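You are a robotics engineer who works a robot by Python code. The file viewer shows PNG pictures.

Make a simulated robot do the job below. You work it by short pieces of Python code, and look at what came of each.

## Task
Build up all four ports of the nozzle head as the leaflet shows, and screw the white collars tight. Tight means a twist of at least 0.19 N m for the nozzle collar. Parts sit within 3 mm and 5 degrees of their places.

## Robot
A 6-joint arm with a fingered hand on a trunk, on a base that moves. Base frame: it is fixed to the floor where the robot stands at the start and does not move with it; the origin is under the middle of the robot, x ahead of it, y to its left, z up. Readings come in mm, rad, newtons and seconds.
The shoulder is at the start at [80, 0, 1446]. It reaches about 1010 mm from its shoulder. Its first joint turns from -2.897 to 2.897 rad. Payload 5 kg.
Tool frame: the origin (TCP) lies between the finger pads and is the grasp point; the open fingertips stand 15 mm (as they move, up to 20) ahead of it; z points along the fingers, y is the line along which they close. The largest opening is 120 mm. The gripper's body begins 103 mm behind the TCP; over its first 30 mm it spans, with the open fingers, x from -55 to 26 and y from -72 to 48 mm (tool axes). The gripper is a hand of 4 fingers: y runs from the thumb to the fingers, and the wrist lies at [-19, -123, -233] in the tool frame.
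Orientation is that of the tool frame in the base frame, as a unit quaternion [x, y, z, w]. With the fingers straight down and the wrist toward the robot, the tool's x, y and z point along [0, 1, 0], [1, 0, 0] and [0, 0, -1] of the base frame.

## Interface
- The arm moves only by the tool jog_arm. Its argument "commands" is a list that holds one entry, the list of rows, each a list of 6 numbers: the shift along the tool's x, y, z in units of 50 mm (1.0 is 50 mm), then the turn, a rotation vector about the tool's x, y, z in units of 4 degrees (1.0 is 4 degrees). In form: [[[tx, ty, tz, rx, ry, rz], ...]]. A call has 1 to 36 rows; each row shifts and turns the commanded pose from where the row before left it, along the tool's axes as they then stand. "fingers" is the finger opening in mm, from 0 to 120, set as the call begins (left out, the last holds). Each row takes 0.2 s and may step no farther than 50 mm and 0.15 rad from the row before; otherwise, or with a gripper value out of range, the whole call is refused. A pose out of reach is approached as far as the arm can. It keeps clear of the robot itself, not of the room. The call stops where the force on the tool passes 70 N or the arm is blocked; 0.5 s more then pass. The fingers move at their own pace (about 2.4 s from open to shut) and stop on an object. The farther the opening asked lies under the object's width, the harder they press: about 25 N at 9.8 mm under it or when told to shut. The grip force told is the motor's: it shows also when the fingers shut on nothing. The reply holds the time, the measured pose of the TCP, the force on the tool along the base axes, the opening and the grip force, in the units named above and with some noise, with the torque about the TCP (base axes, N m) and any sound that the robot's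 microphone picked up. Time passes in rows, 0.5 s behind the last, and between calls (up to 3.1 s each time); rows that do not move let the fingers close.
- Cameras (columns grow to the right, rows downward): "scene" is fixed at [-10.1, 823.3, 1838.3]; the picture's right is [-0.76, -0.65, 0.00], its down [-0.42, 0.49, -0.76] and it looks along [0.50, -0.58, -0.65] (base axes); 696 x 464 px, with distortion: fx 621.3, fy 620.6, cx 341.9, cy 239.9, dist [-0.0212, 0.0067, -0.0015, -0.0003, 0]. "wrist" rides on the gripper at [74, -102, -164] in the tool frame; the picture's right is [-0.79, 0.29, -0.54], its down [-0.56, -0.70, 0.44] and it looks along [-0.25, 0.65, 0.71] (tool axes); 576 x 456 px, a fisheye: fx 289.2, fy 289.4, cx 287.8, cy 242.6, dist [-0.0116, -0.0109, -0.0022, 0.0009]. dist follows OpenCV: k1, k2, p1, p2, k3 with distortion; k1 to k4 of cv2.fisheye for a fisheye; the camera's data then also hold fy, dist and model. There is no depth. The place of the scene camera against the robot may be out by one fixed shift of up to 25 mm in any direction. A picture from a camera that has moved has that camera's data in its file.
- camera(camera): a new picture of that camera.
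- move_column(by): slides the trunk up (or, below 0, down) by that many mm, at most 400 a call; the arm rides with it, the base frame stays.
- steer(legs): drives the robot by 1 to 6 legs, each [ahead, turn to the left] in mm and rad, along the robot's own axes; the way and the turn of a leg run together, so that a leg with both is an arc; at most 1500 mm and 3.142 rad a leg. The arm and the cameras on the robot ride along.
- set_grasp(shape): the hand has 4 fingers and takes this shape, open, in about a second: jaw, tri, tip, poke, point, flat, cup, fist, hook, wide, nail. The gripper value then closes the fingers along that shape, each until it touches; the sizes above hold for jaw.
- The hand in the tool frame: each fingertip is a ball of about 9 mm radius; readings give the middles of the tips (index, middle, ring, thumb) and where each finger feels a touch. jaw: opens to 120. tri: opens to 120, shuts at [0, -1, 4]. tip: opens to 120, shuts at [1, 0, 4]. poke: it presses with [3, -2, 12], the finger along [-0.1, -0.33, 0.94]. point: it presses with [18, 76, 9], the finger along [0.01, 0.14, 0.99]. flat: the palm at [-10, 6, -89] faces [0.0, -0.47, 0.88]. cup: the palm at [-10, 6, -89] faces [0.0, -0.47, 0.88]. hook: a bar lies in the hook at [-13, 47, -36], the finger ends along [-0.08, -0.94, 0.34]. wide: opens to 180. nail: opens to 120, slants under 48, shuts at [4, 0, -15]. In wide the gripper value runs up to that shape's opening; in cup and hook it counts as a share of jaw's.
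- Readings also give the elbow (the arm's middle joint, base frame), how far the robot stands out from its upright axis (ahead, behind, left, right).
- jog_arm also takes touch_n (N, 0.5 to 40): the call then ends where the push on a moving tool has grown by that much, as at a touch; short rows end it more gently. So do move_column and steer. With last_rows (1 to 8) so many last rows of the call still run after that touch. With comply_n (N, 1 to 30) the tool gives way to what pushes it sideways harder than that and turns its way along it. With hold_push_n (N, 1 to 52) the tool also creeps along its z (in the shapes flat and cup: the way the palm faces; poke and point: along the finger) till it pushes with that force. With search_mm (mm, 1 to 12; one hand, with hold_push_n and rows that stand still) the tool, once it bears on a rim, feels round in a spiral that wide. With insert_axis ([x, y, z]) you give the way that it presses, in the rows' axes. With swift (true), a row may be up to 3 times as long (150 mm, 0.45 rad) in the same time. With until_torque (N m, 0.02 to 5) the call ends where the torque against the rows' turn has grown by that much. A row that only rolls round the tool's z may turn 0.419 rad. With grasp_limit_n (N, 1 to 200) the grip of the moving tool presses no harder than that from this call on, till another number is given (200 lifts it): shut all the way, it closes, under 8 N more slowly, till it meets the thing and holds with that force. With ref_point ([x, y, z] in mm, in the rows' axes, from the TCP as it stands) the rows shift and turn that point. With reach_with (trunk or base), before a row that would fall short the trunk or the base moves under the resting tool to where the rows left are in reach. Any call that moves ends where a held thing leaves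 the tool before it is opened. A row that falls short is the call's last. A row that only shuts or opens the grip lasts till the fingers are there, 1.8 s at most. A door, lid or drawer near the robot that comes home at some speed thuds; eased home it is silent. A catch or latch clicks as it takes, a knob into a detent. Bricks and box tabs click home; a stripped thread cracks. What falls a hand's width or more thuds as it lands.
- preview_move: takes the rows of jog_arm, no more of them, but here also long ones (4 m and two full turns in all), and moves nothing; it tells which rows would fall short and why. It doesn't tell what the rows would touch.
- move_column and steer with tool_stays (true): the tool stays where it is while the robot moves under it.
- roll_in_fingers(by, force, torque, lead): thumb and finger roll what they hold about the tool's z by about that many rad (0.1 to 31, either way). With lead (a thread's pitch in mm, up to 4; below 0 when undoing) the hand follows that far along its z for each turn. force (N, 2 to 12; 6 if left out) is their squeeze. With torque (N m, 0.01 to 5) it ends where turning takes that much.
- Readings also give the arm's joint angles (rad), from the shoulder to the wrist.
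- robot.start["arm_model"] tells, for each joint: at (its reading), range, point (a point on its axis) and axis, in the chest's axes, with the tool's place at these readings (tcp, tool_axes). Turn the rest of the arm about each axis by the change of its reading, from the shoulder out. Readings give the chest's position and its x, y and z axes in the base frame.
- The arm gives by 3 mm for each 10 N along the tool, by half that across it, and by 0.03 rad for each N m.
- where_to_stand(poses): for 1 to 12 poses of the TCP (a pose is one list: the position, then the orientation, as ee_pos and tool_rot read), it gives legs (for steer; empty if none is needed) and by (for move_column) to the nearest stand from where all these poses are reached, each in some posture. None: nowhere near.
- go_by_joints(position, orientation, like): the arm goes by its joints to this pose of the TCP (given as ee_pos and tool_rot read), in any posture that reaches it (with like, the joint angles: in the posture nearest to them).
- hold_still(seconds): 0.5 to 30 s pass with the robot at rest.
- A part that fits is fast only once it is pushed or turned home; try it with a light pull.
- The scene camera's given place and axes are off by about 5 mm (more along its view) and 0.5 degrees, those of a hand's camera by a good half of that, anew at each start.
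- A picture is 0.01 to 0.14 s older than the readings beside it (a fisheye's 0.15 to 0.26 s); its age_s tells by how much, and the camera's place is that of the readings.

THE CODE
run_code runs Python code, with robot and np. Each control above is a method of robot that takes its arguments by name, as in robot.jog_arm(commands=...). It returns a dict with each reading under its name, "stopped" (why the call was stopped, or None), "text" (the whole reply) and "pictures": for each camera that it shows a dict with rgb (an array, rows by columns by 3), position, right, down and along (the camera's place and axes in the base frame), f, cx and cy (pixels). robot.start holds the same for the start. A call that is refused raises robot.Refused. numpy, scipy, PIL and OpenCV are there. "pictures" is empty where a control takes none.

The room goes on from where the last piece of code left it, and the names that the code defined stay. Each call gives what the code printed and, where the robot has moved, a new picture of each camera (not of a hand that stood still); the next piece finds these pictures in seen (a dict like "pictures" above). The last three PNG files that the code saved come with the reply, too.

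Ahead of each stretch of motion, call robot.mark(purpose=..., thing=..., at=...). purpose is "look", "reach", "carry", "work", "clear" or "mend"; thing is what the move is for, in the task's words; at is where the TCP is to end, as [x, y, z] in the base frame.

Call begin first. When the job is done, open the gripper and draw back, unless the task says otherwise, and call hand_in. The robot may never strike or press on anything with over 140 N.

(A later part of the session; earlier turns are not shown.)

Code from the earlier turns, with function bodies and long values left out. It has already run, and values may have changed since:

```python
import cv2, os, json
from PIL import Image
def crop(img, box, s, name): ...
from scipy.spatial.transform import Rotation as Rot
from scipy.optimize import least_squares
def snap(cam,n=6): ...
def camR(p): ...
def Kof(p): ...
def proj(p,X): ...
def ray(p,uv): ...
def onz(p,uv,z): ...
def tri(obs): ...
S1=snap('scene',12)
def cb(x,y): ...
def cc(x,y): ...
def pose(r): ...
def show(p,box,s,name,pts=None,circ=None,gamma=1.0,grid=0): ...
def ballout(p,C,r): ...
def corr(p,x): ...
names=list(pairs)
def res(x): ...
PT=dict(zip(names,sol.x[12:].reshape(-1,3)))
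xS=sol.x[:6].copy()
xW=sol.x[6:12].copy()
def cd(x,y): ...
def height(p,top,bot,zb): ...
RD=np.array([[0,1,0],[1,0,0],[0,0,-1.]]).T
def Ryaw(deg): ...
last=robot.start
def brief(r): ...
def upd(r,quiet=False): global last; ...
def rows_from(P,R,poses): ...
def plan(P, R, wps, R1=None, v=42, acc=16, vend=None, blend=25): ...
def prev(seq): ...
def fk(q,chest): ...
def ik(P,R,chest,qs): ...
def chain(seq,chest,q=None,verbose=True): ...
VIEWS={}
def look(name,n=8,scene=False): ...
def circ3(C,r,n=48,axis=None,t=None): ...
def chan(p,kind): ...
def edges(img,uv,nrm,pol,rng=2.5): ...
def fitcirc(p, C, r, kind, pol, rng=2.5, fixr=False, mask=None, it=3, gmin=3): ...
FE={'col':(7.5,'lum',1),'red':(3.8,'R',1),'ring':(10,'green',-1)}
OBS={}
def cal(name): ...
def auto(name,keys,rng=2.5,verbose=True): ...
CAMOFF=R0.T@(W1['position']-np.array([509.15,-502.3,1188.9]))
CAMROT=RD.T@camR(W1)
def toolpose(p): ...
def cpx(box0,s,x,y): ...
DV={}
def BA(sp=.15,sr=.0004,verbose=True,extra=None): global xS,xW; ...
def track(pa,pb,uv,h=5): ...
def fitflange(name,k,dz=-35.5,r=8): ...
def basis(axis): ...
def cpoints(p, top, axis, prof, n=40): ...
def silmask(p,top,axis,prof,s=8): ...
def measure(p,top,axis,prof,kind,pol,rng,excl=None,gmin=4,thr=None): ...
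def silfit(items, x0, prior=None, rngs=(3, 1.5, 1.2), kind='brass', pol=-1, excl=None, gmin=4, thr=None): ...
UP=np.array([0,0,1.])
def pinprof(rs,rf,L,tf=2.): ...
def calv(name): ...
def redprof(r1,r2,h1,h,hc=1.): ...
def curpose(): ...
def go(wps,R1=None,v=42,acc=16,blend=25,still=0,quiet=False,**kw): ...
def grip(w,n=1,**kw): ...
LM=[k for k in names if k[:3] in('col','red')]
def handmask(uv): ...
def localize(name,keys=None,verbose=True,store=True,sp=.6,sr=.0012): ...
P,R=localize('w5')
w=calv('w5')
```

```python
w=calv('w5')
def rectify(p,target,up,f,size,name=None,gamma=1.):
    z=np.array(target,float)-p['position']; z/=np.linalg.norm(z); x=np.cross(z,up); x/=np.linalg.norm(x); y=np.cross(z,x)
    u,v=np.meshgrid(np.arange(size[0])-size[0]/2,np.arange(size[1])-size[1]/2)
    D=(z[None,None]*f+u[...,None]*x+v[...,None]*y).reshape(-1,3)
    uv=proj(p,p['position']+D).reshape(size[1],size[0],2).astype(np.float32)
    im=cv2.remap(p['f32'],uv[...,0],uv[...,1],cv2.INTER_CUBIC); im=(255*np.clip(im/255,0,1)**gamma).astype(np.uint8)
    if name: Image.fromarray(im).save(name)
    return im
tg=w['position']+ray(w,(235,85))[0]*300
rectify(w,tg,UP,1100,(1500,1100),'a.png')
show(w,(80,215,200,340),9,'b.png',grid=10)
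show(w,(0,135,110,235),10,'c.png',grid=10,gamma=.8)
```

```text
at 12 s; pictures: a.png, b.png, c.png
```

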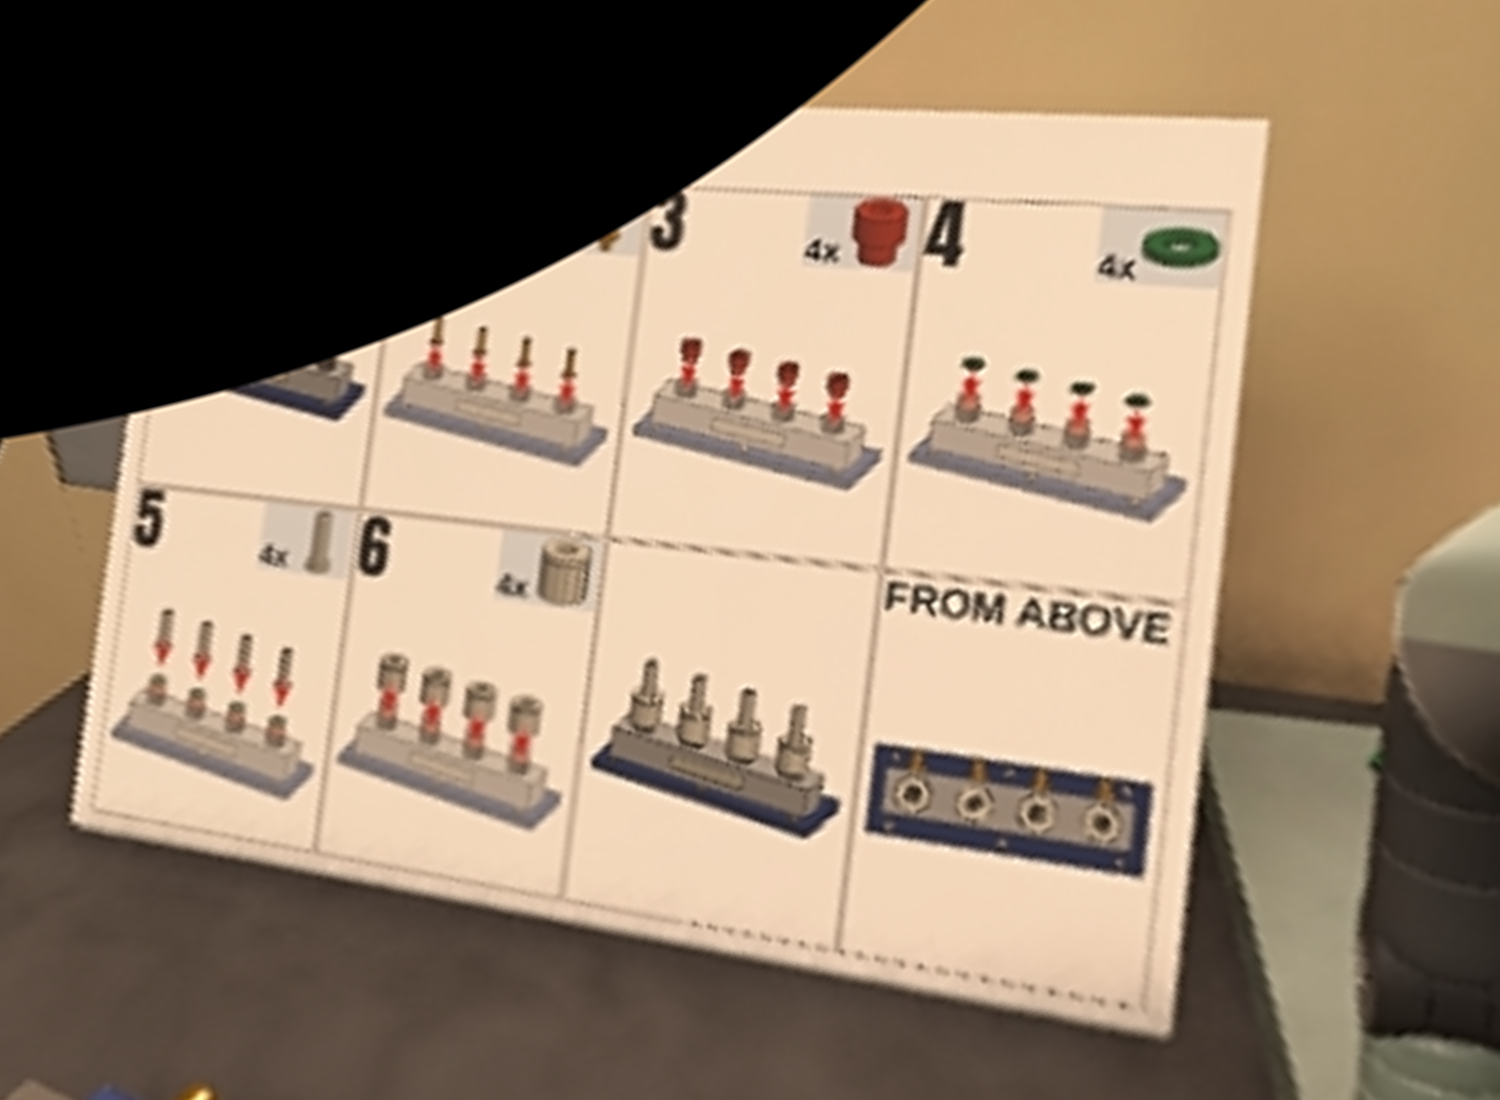

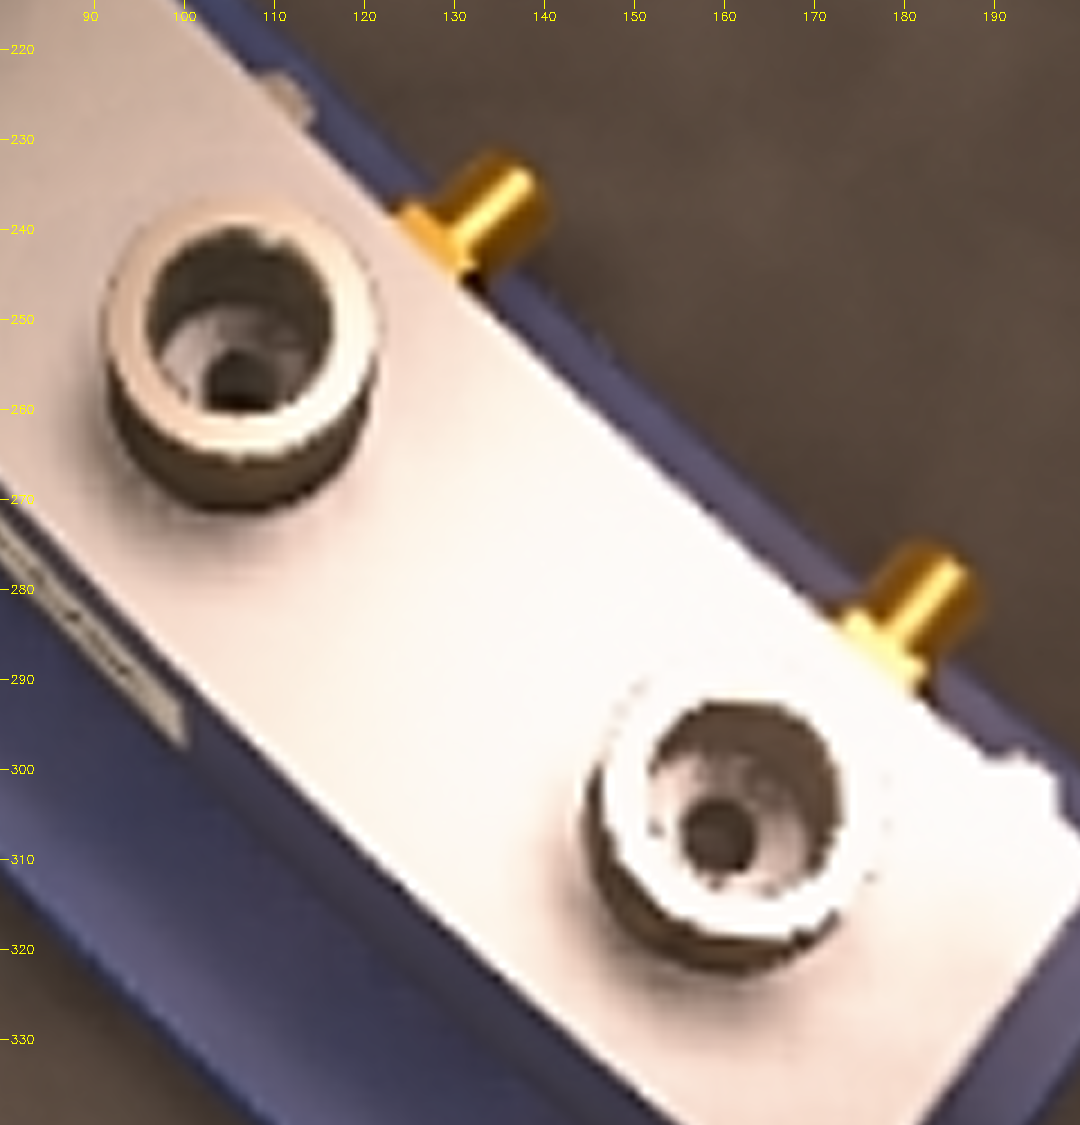

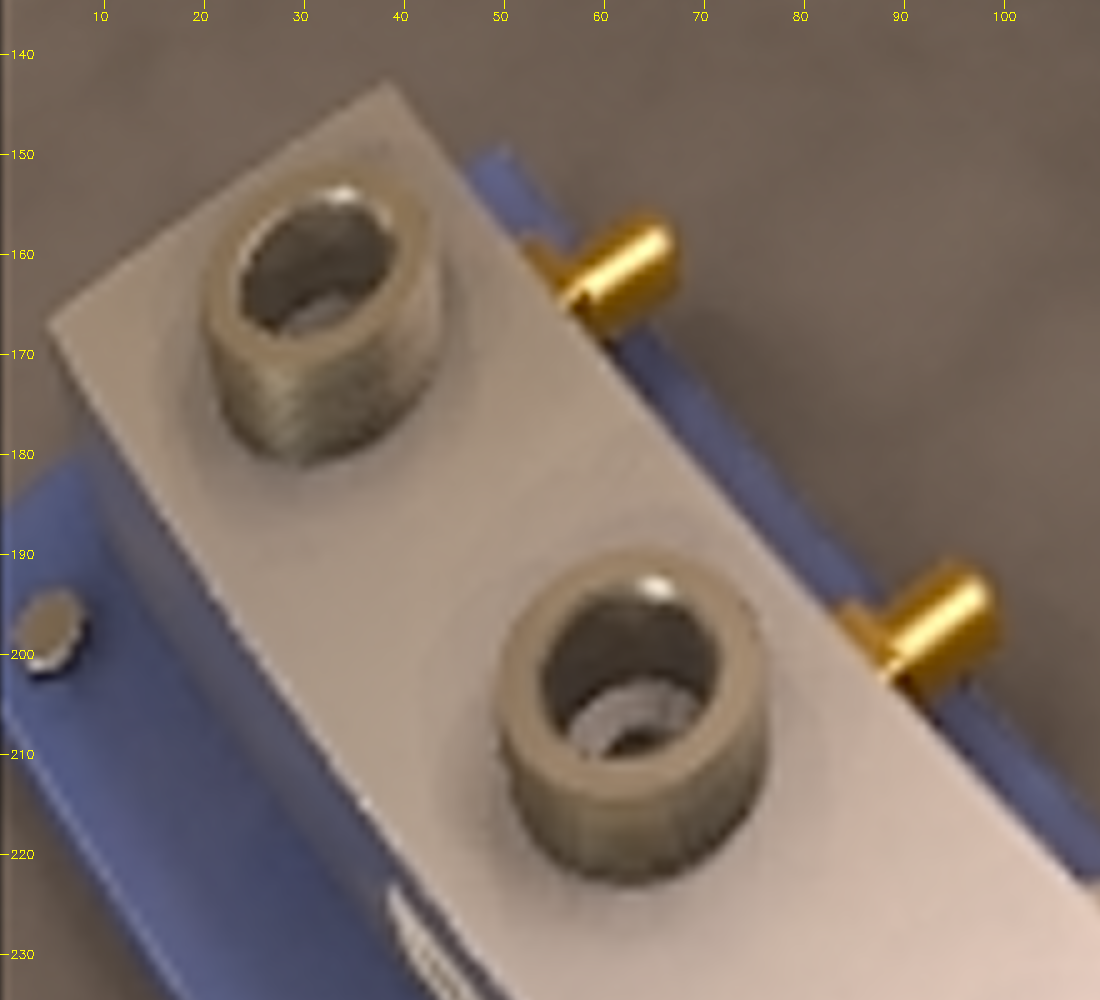

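```python
S=corr(S1,xS); w=cal('w5')
pw=[(162.5,302.5),(106.2,250.2),(62.5,202),(31.3,161)]; ps=[cd(883,166),cd(697,286),cd(503,413),cd(297,548)]
for i in range(4):
    X,e=tri([(w,pw[i]),(S,ps[i])]); PT['port%d'%(i+1)]=X; print(X,e)
FE['port']=(10,'lum',1)
pk=['port%d'%i for i in (1,2,3,4)]
for k in pk:
    for v in ['w5','w0_s']:
        f=fitcirc(cal(v),PT[k],10,'lum',1,rng=2); print(v,k,f)
        if f['rms']<.45: OBS[(v,k)]=(f['uv'],.25)
for k in ['red2','red3','colC']:
    f=fitcirc(w,PT[k],*FE[k[:3]]); print(k,f); OBS[('w5',k)]=(f['uv'],.2)
for k in list(OBS):
    if k[0]=='w3': del OBS[k]
BA(sp=.4,sr=.001)
print(np.diff([PT[k] for k in pk],axis=0))
```

```text
[566.49 201.06 928.54] [array([-0.11,  0.77]), array([-0.3 , -0.13])]
[576.37 267.56 927.08] [array([-0.08,  0.26]), array([-0.1 , -0.07])]
[586.1  333.97 925.65] [array([-0.1 ,  0.24]), array([-0.1 , -0.08])]
[595.73 401.15 924.94] [array([-0.26,  0.52]), array([-0.24, -0.21])]
w5 port1 {'C': array([566.57, 201.2 , 928.54]), 'r': np.float64(9.538526284998035), 'uv': array([162.29, 303.11]), 'rms': np.float64(0.3857458571496853), 'n': 41}
w0_s port1 {'C': array([565.35, 201.82, 928.54]), 'r': np.float64(9.20761581139323), 'uv': array([325.59, 303.63]), 'rms': np.float64(0.16184032938354606), 'n': 48}
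w5 port2 {'C': array([576.51, 267.7 , 927.08]), 'r': np.float64(9.737460209223942), 'uv': array([106.09, 250.25]), 'rms': np.float64(0.29247364166418016), 'n': 47}
w0_s port2 {'C': array([575.32, 267.92, 927.08]), 'r': np.float64(9.130243043033209), 'uv': array([299.31, 320.73]), 'rms': np.float64(0.1728657978203287), 'n': 48}
w5 port3 {'C': array([586.17, 334.13, 925.65]), 'r': np.float64(9.31116760795189), 'uv': array([ 62.34, 202.1 ]), 'rms': np.float64(0.28126307884896257), 'n': 47}
w0_s port3 {'C': array([585.91, 334.11, 925.65]), 'r': np.float64(9.287130362418864), 'uv': array([271.35, 338.59]), 'rms': np.float64(0.2247864280374804), 'n': 48}
w5 port4 {'C': array([595.82, 401.32, 924.94]), 'r': np.float64(9.123497378409125), 'uv': array([ 31.01, 161.39]), 'rms': np.float64(0.2569804566204413), 'n': 48}
w0_s port4 {'C': array([595.82, 401.17, 924.94]), 'r': np.float64(9.294260549857281), 'uv': array([241.72, 357.63]), 'rms': np.float64(0.22263767673451046), 'n': 48}
red2 {'C': array([626.22, -21.17, 902.93]), 'r': np.float64(4.817202830281848), 'uv': array([348.78, 359.05]), 'rms': np.float64(0.12999104428027383), 'n': 48}
red3 {'C': array([ 672.2 , -113.75,  902.9 ]), 'r': np.float64(4.296549514420436), 'uv': array([396.94, 353.02]), 'rms': np.float64(0.068793800821232), 'n': 48}
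colC {'C': array([ 631.3 , -207.07,  914.89]), 'r': np.float64(8.037242445262633), 'uv': array([432.43, 392.78]), 'rms': np.float64(0.1567964286982193), 'n': 48}
cost 14.01101562385098 S [-0.66 14.26 -8.03] [-3.15  3.32 12.51] W [-1.2  -1.74 -0.99] [ 4.1  -0.29  0.9 ]
  w0 rms 0.12 [-0.04  0.04] [ 0.13 -0.17 -0.04  0.41  0.32  0.42]
  w0_s rms 0.10 [-0.02 -0.02] 
  w1b rms 0.06 [ 0. -0.] [ 0.05  0.2  -0.24  0.2  -0.38  0.04]
  w2 rms 0.06 [-0.  0.] [-0.48 -0.31  0.59 -0.43 -0.64  0.26]
  w4 rms 0.04 [0. 0.] [-0.15  0.22  0.04 -0.02  0.18 -0.51]
  w5 rms 0.04 [ 0.01 -0.  ] [ 0.4   0.03 -0.13 -0.14  0.64 -0.07]
  w0tip0 rms 0.50 [-0.08 -0.71] 
  w0tip1 rms 0.54 [-0.36 -0.67] 
  w0tip3 rms 0.75 [1.01 0.31] 
  w1btip0 rms 0.27 [-0.16  0.35] 
  w2tip0 rms 0.24 [-0.34 -0.01] 
colA [694.99  66.55 913.84]; colB [ 743.78 -126.9   913.85]; colC [ 632.08 -210.97  913.84]; colD [ 876.65 -262.34  913.87]; noz1 [809.96  42.78 932.01]; noz2 [815.47 -57.87 932.  ]; noz3 [ 820.09 -157.63  932.  ]; noz4 [ 824.99 -257.38  932.01]; pin1 [625.91  32.32 913.67]; pin2 [630.82 -66.86 913.67]; pin3 [ 635.96 -166.47  913.67]; pin4 [ 640.62 -266.37  913.67]; port1 [568.58 200.76 923.01]; port2 [578.16 268.44 923.02]; port3 [587.5  335.33 923.01]; port4 [597.   402.78 923.  ]; red1 [695.29 -10.17 901.84]; red2 [626.92 -23.21 901.86]; red3 [ 673.26 -116.67  901.83]; red4 [ 779.47 -243.31  901.83]; ring1 [900.28  29.79 878.79]; ring2 [892.41 -23.81 878.78]; ring3 [ 900.14 -200.11  878.78]; ring4 [ 687.18 -292.59  878.79]; 
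[[ 9.59 67.68  0.  ]
 [ 9.34 66.89 -0.01]
 [ 9.49 67.45 -0.01]]
at 12 s; pictures: none, as the robot has not moved
```

```python
def toolcam(name):
    p=dict(VIEWS[name]); p['position']=CAMOFF.copy(); p['right'],p['down'],p['along']=CAMROT.T; return corr(p,xW)
# pin dimensions from the blue channel
pk_=['pin2','pin3']; vs=['w1b','w2','w4']
def pinprof(rs,rf,L,tf=2.): return [(rs-1,0),(rs,-1),(rs,-L+tf),(rf,-L+tf),(rf,-L)]
items=[(calv(v),(lambda x,j=j:([x[5+2*j],x[6+2*j],x[4]],UP,pinprof(*x[:4])))) for v in vs for j in range(2)]
x,info=silfit(items,np.r_[4.2,8.8,38,2,PT['pin2'][2],np.concatenate([PT[k][:2] for k in pk_])],prior=lambda x:np.array([(x[3]-2)*.5]),kind='B',pol=1)
print(x,info['rms'],info['n']); PIN=pinprof(*x[:4]); PINL=x[2]
def inhand(name,prof,x0,kind,pol,excl,pinch=None,out='a.png',box=(235,275,315,345),sp=.7,gmin=4,thr=None,rngs=(3,1.5,1.2),prior2=None,gamma=.7):
    # x: top x,y,z in the tool frame and the lean of the downward axis (dx/dz, dy/dz)
    c=toolcam(name); f=lambda x:(x[:3],-np.array([x[3],x[4],1.]),prof)
    def prior(x):
        r=[(x[2]-x0[2])/3,x[3]/.3,x[4]/.3]
        if pinch is not None: q=x[:2]+x[3:5]*(pinch[2]-x[2]); r+=list((q-pinch[:2])/sp)
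        if prior2: r+=list(prior2(x))
        return np.array(r)
    x,info=silfit([(c,f)],x0,prior,kind=kind,pol=pol,excl=excl,gmin=gmin,thr=thr,rngs=rngs)
    d=np.array([x[3],x[4],1.]); d/=np.linalg.norm(d); bot=x[:3]-d*prof[-1][1]
    print(name,'top',x[:3],'bottom',bot,'lean deg',np.degrees(x[3:5]),'rms %.2f n %d'%(info['rms'],info['n']))
    im=show(c,box,10,out,pts=None,circ=[silmask(c,*f(x))[1]],grid=10,gamma=gamma)
    return x,bot,d,im
def polyex(*polys):
    polys=[np.array(q,np.float32) for q in polys]
    return lambda uv:np.array([any(cv2.pointPolygonTest(q,(float(a),float(b)),False)>0 for q in polys) for a,b in uv])
expin=polyex([(263,335),(263,315),(269,309),(285,301),(297,302),(330,295),(330,360),(263,360)])
r4=inhand('w4',PIN,np.array([-.5,.5,-2.5,0,0]),'B',1,expin,pinch=np.array([-.5,0,4.7]),out=None)
r5=inhand('w5',PIN,r4[0],'B',1,expin,pinch=np.array([.3,0,4.7]),out=None)
Image.fromarray(np.hstack([r4[3],r5[3]])).save('a.png')
```

```text
[   4.54    9.44   33.71    0.02  912.24  630.86  -66.9   635.9  -166.68] 0.3416174907788211 617
w4 top [-0.1   0.51 -2.23] bottom [-1.62 -1.04 31.41] lean deg [-2.59 -2.64] rms 0.35 n 62
w5 top [-0.12  0.81 -4.87] bottom [-1.69 -2.2  28.67] lean deg [-2.68 -5.16] rms 0.52 n 54
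at 12 s; pictures: a.png
```

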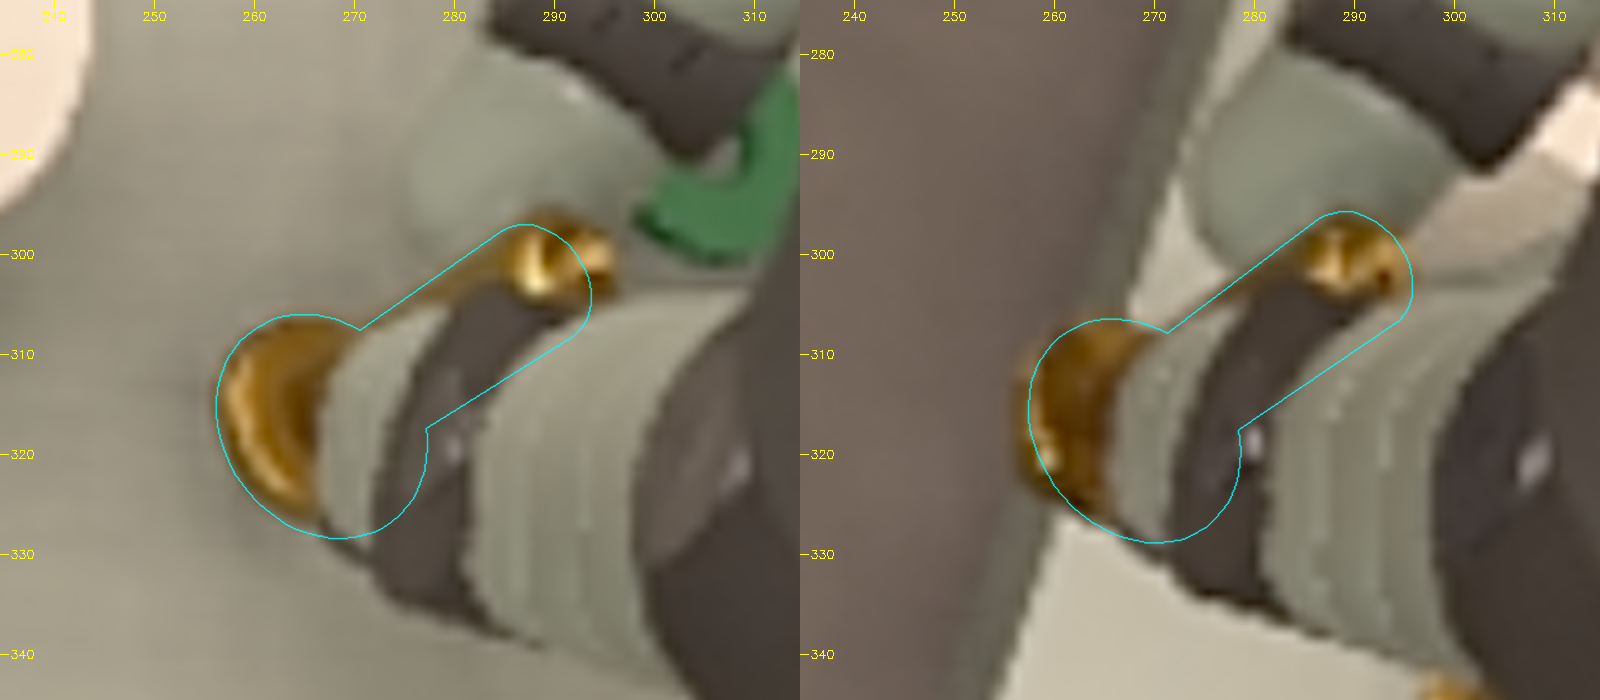

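```python
def chan(p,kind):
    f=p['f32']
    if kind.startswith('l_'): f=255*(np.clip(f,0,255)/255)**2.2*2.5; kind=kind[2:]
    R,G,B=f[...,0],f[...,1],f[...,2]
    if kind=='lum': return .3*R+.59*G+.11*B
    return {'R':R,'B':B,'G':G,'green':G-R,'red':R-G,'brass':(R-B)/(R+B+20)*200,'RB':R-1.6*B}[kind]
vs=['w1b','w2','w4']
for kind,pol in [('l_B',1),('B',1)]:
    items=[(calv(v),(lambda x,j=j:([x[5+2*j],x[6+2*j],x[4]],UP,pinprof(*x[:4])))) for v in vs for j in range(2)]
    x,info=silfit(items,np.r_[4.2,8.8,36.5,2,PT['pin2'][2],np.concatenate([PT[k][:2] for k in pk_])],prior=lambda x:np.array([(x[3]-2)*5,(x[4]-PT['pin2'][2])*3]),kind=kind,pol=pol,rngs=(2,1.2,1.2))
    print(x,info['rms'],info['n'])
    if kind=='l_B': xp=x
w=calv('w4'); x=xp
a=show(w,(40,140,80,200),12,None,grid=10,circ=[silmask(w,[x[5],x[6],x[4]],UP,pinprof(*x[:4]))[1]]); b=show(w,(135,215,180,275),12,None,grid=10,circ=[silmask(w,[x[7],x[8],x[4]],UP,pinprof(*x[:4]))[1]])
Image.fromarray(np.hstack([a,b])).save('a.png')
```

```text
[   4.72    9.32   36.63    1.98  913.7   631.08  -66.61  636.06 -166.7 ] 0.2820256133893034 496
[   4.53    9.17   34.66    1.78  913.59  630.37  -67.56  635.45 -166.84] 0.3848955854499389 480
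at 12 s; pictures: a.png
```

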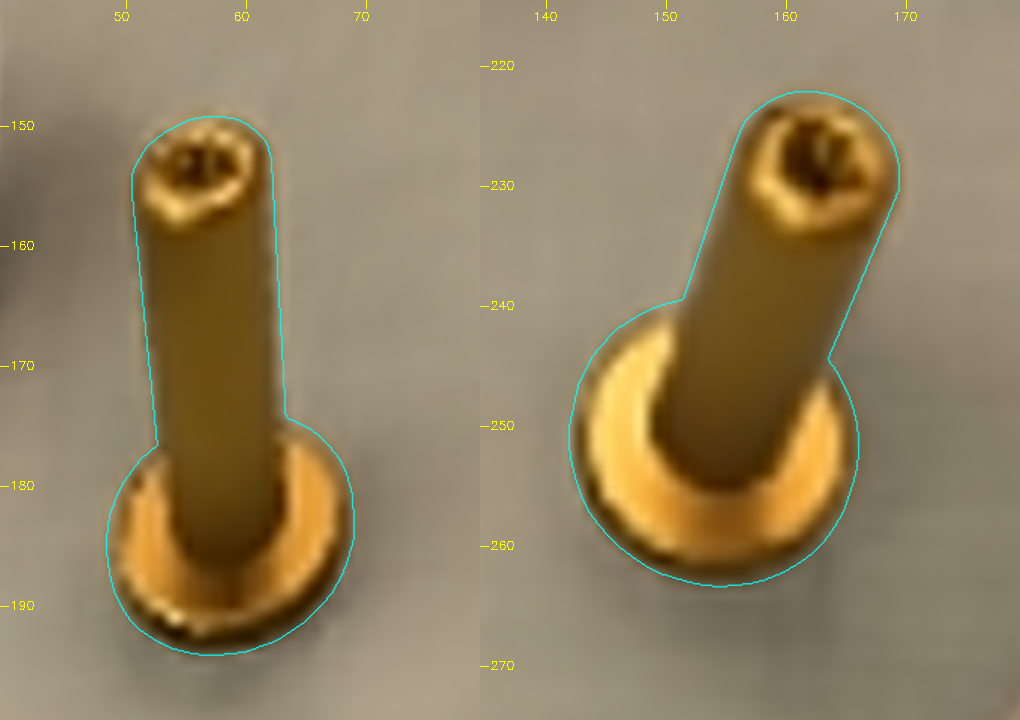

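```python
PIN=pinprof(4.65,9.25,36.6,2)
c=toolcam('w4')
r4=inhand('w4',PIN,np.array([-.5,1.5,-3.5,0,-.06]),'l_B',1,expin,pinch=np.array([.2,0,4.7]),out=None,prior2=lambda x:(proj(c,x[:3])[0]-[290.9,300.6])/.4)
r5=inhand('w5',PIN,r4[0],'l_B',1,expin,pinch=np.array([.3,0,4.7]),out=None,prior2=lambda x:(proj(c,x[:3])[0]-[290.3,300.9])/.4,gmin=2)
Image.fromarray(np.hstack([r4[3],r5[3]])).save('b.png')
bot=(r4[1]+r5[1])/2
tgt=PT['port1']+[0,0,14]-RD@bot; print(tgt)
go([tgt+[2,-8,18],tgt],RD,still=3,v=30)
w=look('w6',scene=True); w=cal('w6')
show(w,(215,275,315,355),10,'a.png',grid=10,gamma=.8,circ=[proj(w,circ3(PT['port1'],10)),proj(w,circ3(PT['port1'],14))])
```

```text
w4 top [ 0.07  0.86 -6.14] bottom [-0.67 -2.1  30.33] lean deg [-1.17 -4.65] rms 0.26 n 52
w5 top [ 0.18  0.67 -5.82] bottom [-0.77 -2.49 30.64] lean deg [-1.49 -4.96] rms 0.37 n 50
[570.87 201.48 967.5 ]
t=13.8 P=[569.5 202.  966.9] rot=[0. 0. 0.] F=[-0.1, -0.3, -0.2] M=[0.01, -0.02, 0.02] w=2.8 g=9.7 stop=None
    mean force: [-0.13, 0.2, -0.41] | fingertips: [[2.0, 8.9, 4.8], [-11.2, -2.5, -69.8], [-32.7, -4.3, -77.1], [0.3, -12.1, 2.9]] | touch: [[0.3, 3.6, 5.1], -, -, [-0.9, -5.1, 3.3]] | joints allow a turn about the tool's z of: [1.047, -1.92]
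    cam-pose [570.04 202.71 968.41] [-0.11 -0.09  0.02] miss [-0.83  1.23  0.91]
w6 cam in tool [  72.6 -101.7 -164. ] [-34.85  48.16 140.54]
at 14 s; pictures: scene, wrist, b.png, a.png
```

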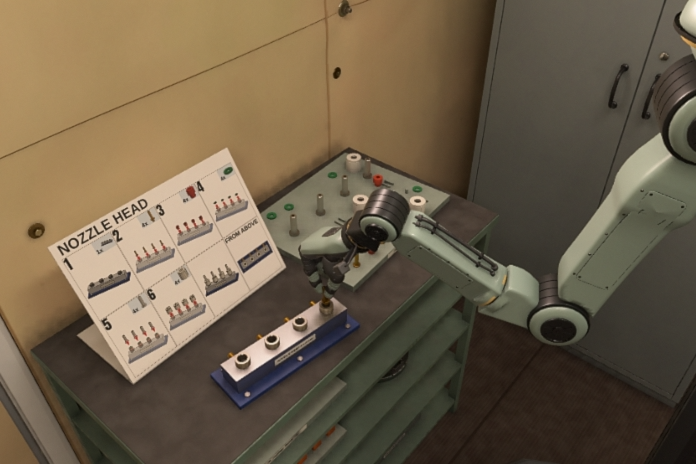

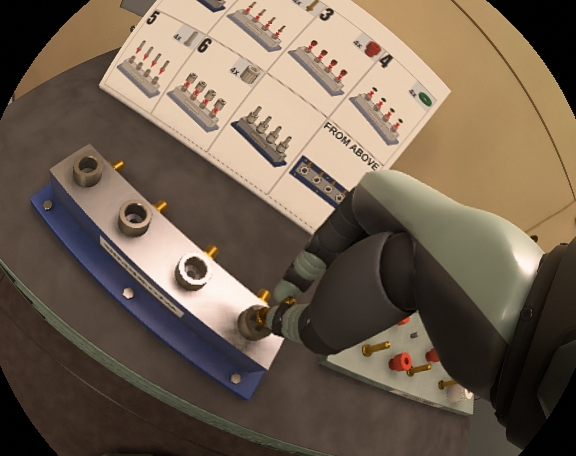

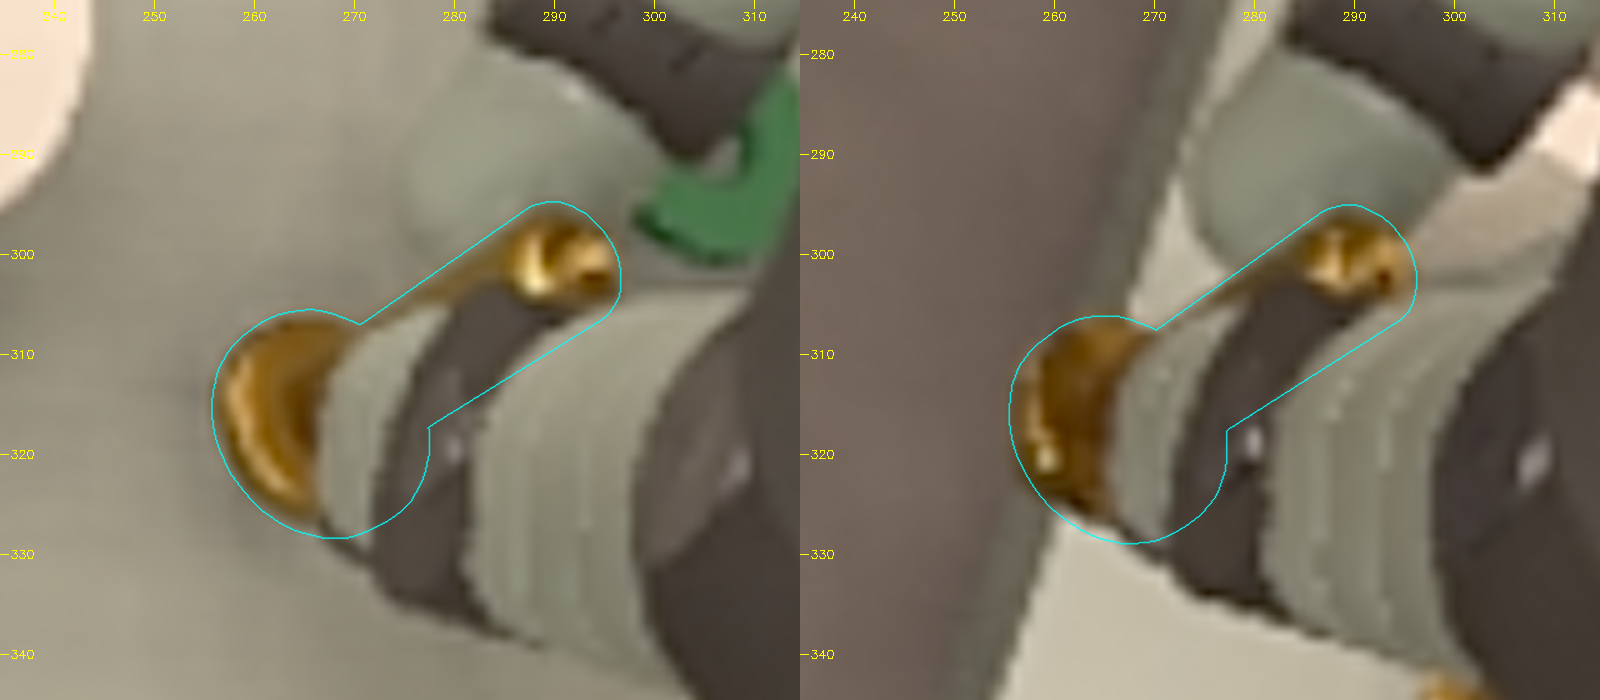

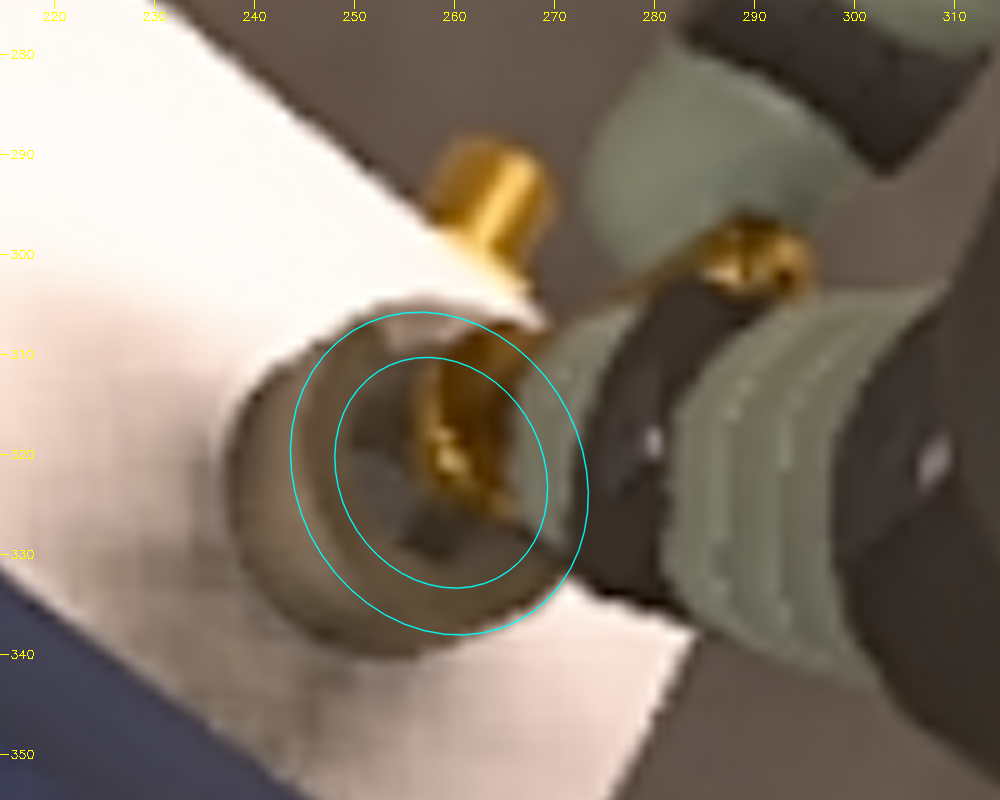

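```python
# head model: centre x,y, rim z, yaw, pitch, port r_out, r_in, port height, block half width, block half length
def hframe(h):
    u=np.array([np.sin(h[3]),np.cos(h[3]),0]); v=np.array([np.cos(h[3]),-np.sin(h[3]),0]); return np.array(h[:3]),u,v
def hport(h,i):
    C,u,v=hframe(h); return C+u*(i-1.5)*h[4]
def hpoints(h,p,empty):
    C,u,v=hframe(h); X=[];T=[];kind=[]
    B=C-UP*h[7]
    for s in np.linspace(-.96,.96,50):
        for sg in(1,-1): X.append(B+u*s*h[9]+v*sg*h[8]); T.append(u); kind.append(0)
    for s in np.linspace(-.85,.85,12):
        for sg in(1,-1): X.append(B+u*sg*h[9]+v*s*h[8]); T.append(v); kind.append(1)
    for i in range(4):
        c=hport(h,i); d=p['position']-c; ph=np.arctan2(d[1],d[0])
        for t in np.linspace(-1.2,1.2,14):
            e=np.array([np.cos(ph+t),np.sin(ph+t),0]); X.append(c-UP*h[7]+e*h[5]); T.append(np.cross(UP,e)); kind.append(2 if empty[i]<3 else -1)
        for t in np.linspace(0,2*np.pi,28,endpoint=False):
            e=np.array([np.cos(ph+t),np.sin(ph+t),0]); X.append(c+e*h[6]); T.append(np.cross(UP,e)); kind.append(3 if empty[i]==0 else -1)
        for t in np.linspace(np.pi-1.3,np.pi+1.3,14):
            e=np.array([np.cos(ph+t),np.sin(ph+t),0]); X.append(c+e*h[5]); T.append(np.cross(UP,e)); kind.append(4 if empty[i]<2 else -1)
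        for sg in(1,-1):
            al=np.arccos(h[5]/np.hypot(d[0],d[1])); e=np.array([np.cos(ph+sg*al),np.sin(ph+sg*al),0])
            for z in np.linspace(.15,.85,5): X.append(c+e*h[5]-UP*z*h[7]); T.append(UP); kind.append(5 if empty[i]<3 else -1)
    return np.array(X),np.array(T),np.array(kind)
STATE=[0,0,0,0]     # 0 empty, 1 pin in, 2 red or more on, 3 collar on
STACK=[0,0,0,0]     # height of the stack over the rim
def hmeasure(h,p,state,rng,excl=None,wrist=True):
    X,T,kind=hpoints(h,p,state); uv=proj(p,X); tg=proj(p,X+.05*T)-uv; n=np.c_[tg[:,1],-tg[:,0]]; n/=np.linalg.norm(n,axis=1)[:,None]
    H_,W_=p['rgb'].shape[:2]
    ok=(kind>=0)&(uv[:,0]>5)&(uv[:,1]>5)&(uv[:,0]<W_-5)&(uv[:,1]<H_-5)
    if wrist: ok&=~handmask(uv)&(np.hypot(uv[:,0]-288,uv[:,1]-243)>0)&(np.hypot(uv[:,0]-288,uv[:,1]-228)<305)
    if excl is not None: ok&=~excl(uv)
    for i in range(4):
        prof=[(h[5]+2,0),(h[5]+2,-h[7])] if state[i]<3 else [(21,STACK[i]),(21,-h[7])]
        if state[i] in(1,2): prof=[(6 if state[i]==1 else 14,max(STACK[i],20)+2),(6 if state[i]==1 else 14,0)]+prof
        ins,_=silmask(p,hport(h,i),UP,prof,s=2); ok&=~(ins(uv)&(kind<=1))
    idx=np.where(ok)[0]
    off,g=edges(chan(p,'lum'),uv[idx],n[idx],0,rng); k=g>6
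    return idx[k],(uv[idx]+n[idx]*off[:,None])[k],n[idx][k],kind[idx][k]
def hfit(views,h0,fixh=False,rngs=(3,1.5,1.2),sp=.5,sr=.001,excl=None):
    h=np.array(h0,float); ds=[DV.get(v,np.zeros(6)).copy() for v in views]
    cam=lambda v,d:corr(VIEWS[v],xW+d)
    for rng in rngs:
        ms=[hmeasure(h,cam(v,d),VIEWS[v].get('state',[0]*4),rng,excl) for v,d in zip(views,ds)]
        def res(x):
            hh=h if fixh else x[:10]; o=0 if fixh else 10; r=[];pr=[]
            for j,v in enumerate(views):
                d=x[o+6*j:o+6*j+6]; c=cam(v,d); i,E,n,_=ms[j]
                r.append(np.sum((proj(c,hpoints(hh,c,[0]*4)[0][i])-E)*n,1)); pr+=[d[:3]/sp*.6,d[3:]/sr*.6]
            return np.concatenate(r+pr)
        s=least_squares(res,np.concatenate(([] if fixh else [h])+ds),loss='soft_l1',f_scale=.3,x_scale='jac',max_nfev=12)
        o=0 if fixh else 10
        if not fixh: h=s.x[:10]
        ds=list(s.x[o:].reshape(-1,6))
    k=0
    for v,d,m in zip(views,ds,ms):
        DV[v]=d; e=s.fun[k:k+len(m[0])]; k+=len(m[0]); P,R=toolpose(corr(VIEWS[v],d))
        print(v,'pose',P,Rot.from_matrix(R@RD.T).as_rotvec(degrees=True),'d',d[:3],'n',len(e),'med %.2f'%np.median(abs(e)))
    return h
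w=cal('w5'); print(onz(w,[(172.5,352.5),(4.3,167),(38.7,142.3)],906))
Cc=np.mean([PT[k] for k in pk],0); H=np.r_[Cc,np.arctan2(28.4,202),68,14.5,9.7,17,24,128]
def hdraw(v,box,s,name,gamma=.8):
    c=calv(v); X,T,kind=hpoints(H,c,[0]*4); im=show(c,box,s,None,grid=20,gamma=gamma)
    for q in (proj(c,X)-box[:2]+.5)*s-.5: cv2.circle(im,(int(round(q[0])),int(round(q[1]))),1,(0,255,255),-1)
    if name: Image.fromarray(im).save(name)
    return im
hdraw('w6',(40,130,300,390),5,'a.png');
```

```text
[[539.01 171.74 906.  ]
 [576.41 440.33 906.  ]
 [628.78 433.68 906.  ]]
at 14 s; pictures: a.png
```

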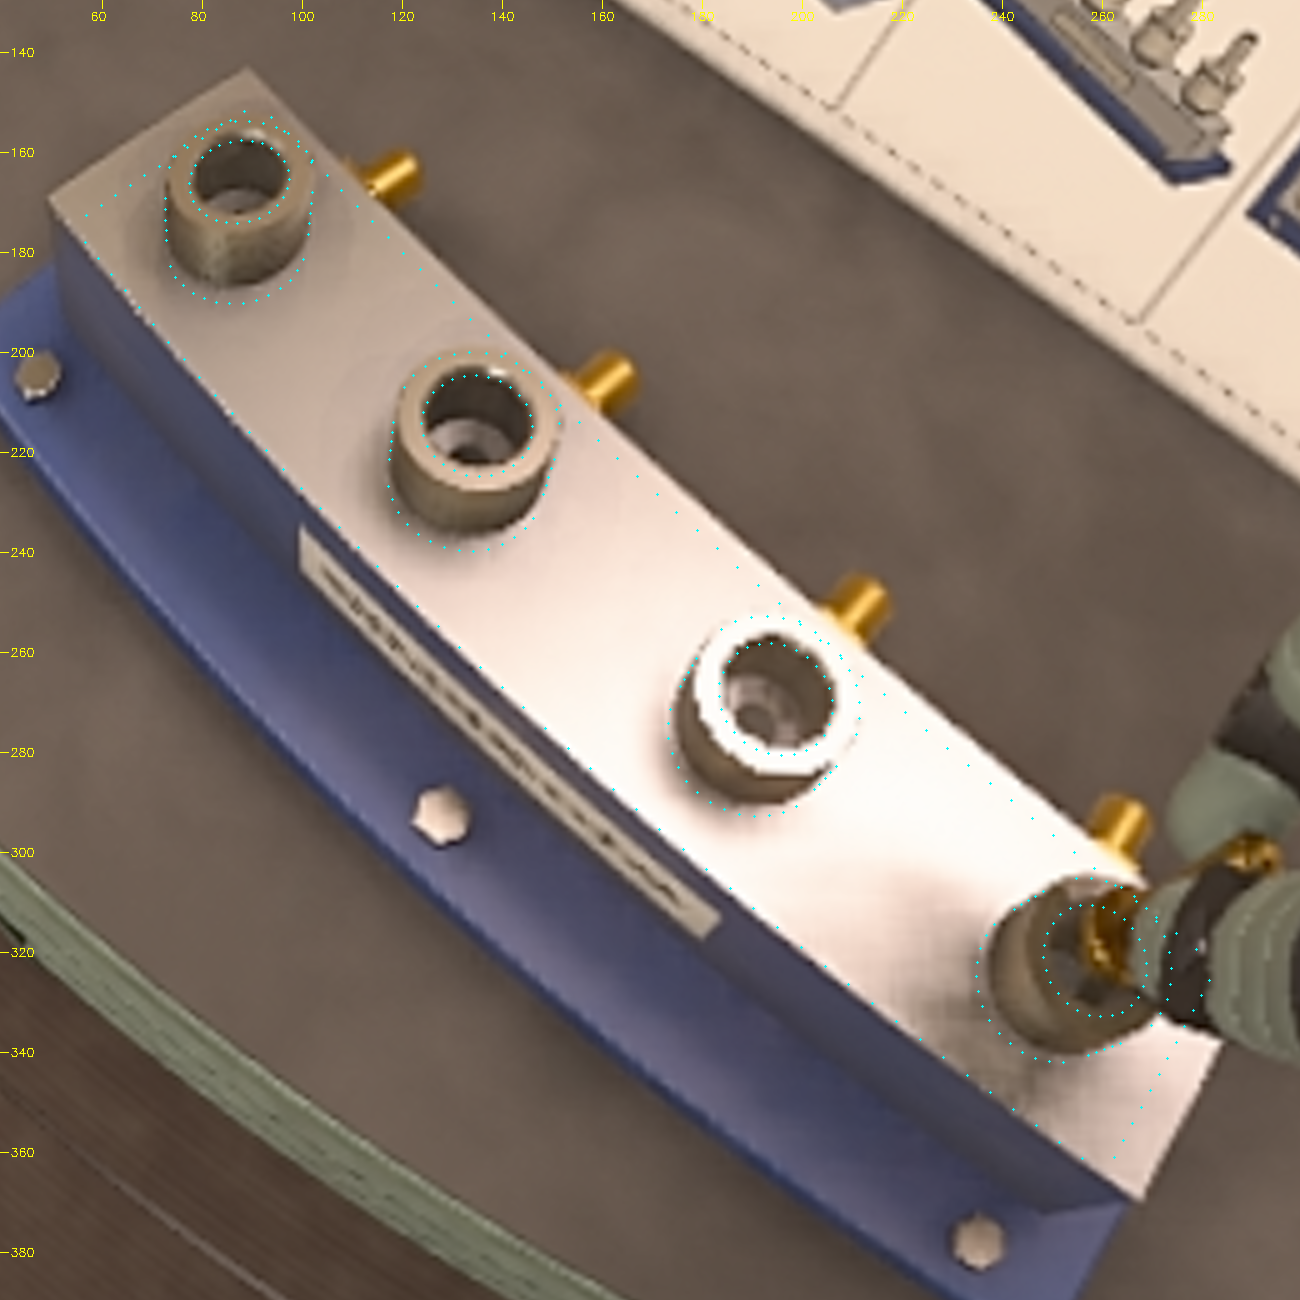

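```python
H[7]=15; H[8]=26.3; H[9]=135; H[2]=923.5
H=hfit(['w5','w6'],H,rngs=(3,2,1.5,1.2)); print(H,np.degrees(H[3])); print([hport(H,i) for i in range(4)])
a=hdraw('w6',(40,130,300,390),5,'a.png'); b=hdraw('w5',(0,130,220,370),5,'b.png')
```

```text
w5 pose [ 589.57  128.39 1000.45] [ 0.01 -0.08  0.04] d [ 0.05 -0.28 -0.38] n 355 med 0.13
w6 pose [570.04 202.5  967.97] [-0.09 -0.1  -0.02] d [-0.05  0.28  0.38] n 312 med 0.15
[581.65 301.62 927.06   0.14  67.12  13.98   9.52  15.2   25.78 133.21] 7.96109920618673
[array([567.71, 201.91, 927.06]), array([577.  , 268.38, 927.06]), array([586.3 , 334.85, 927.06]), array([595.6 , 401.32, 927.06])]
at 14 s; pictures: a.png, b.png
```

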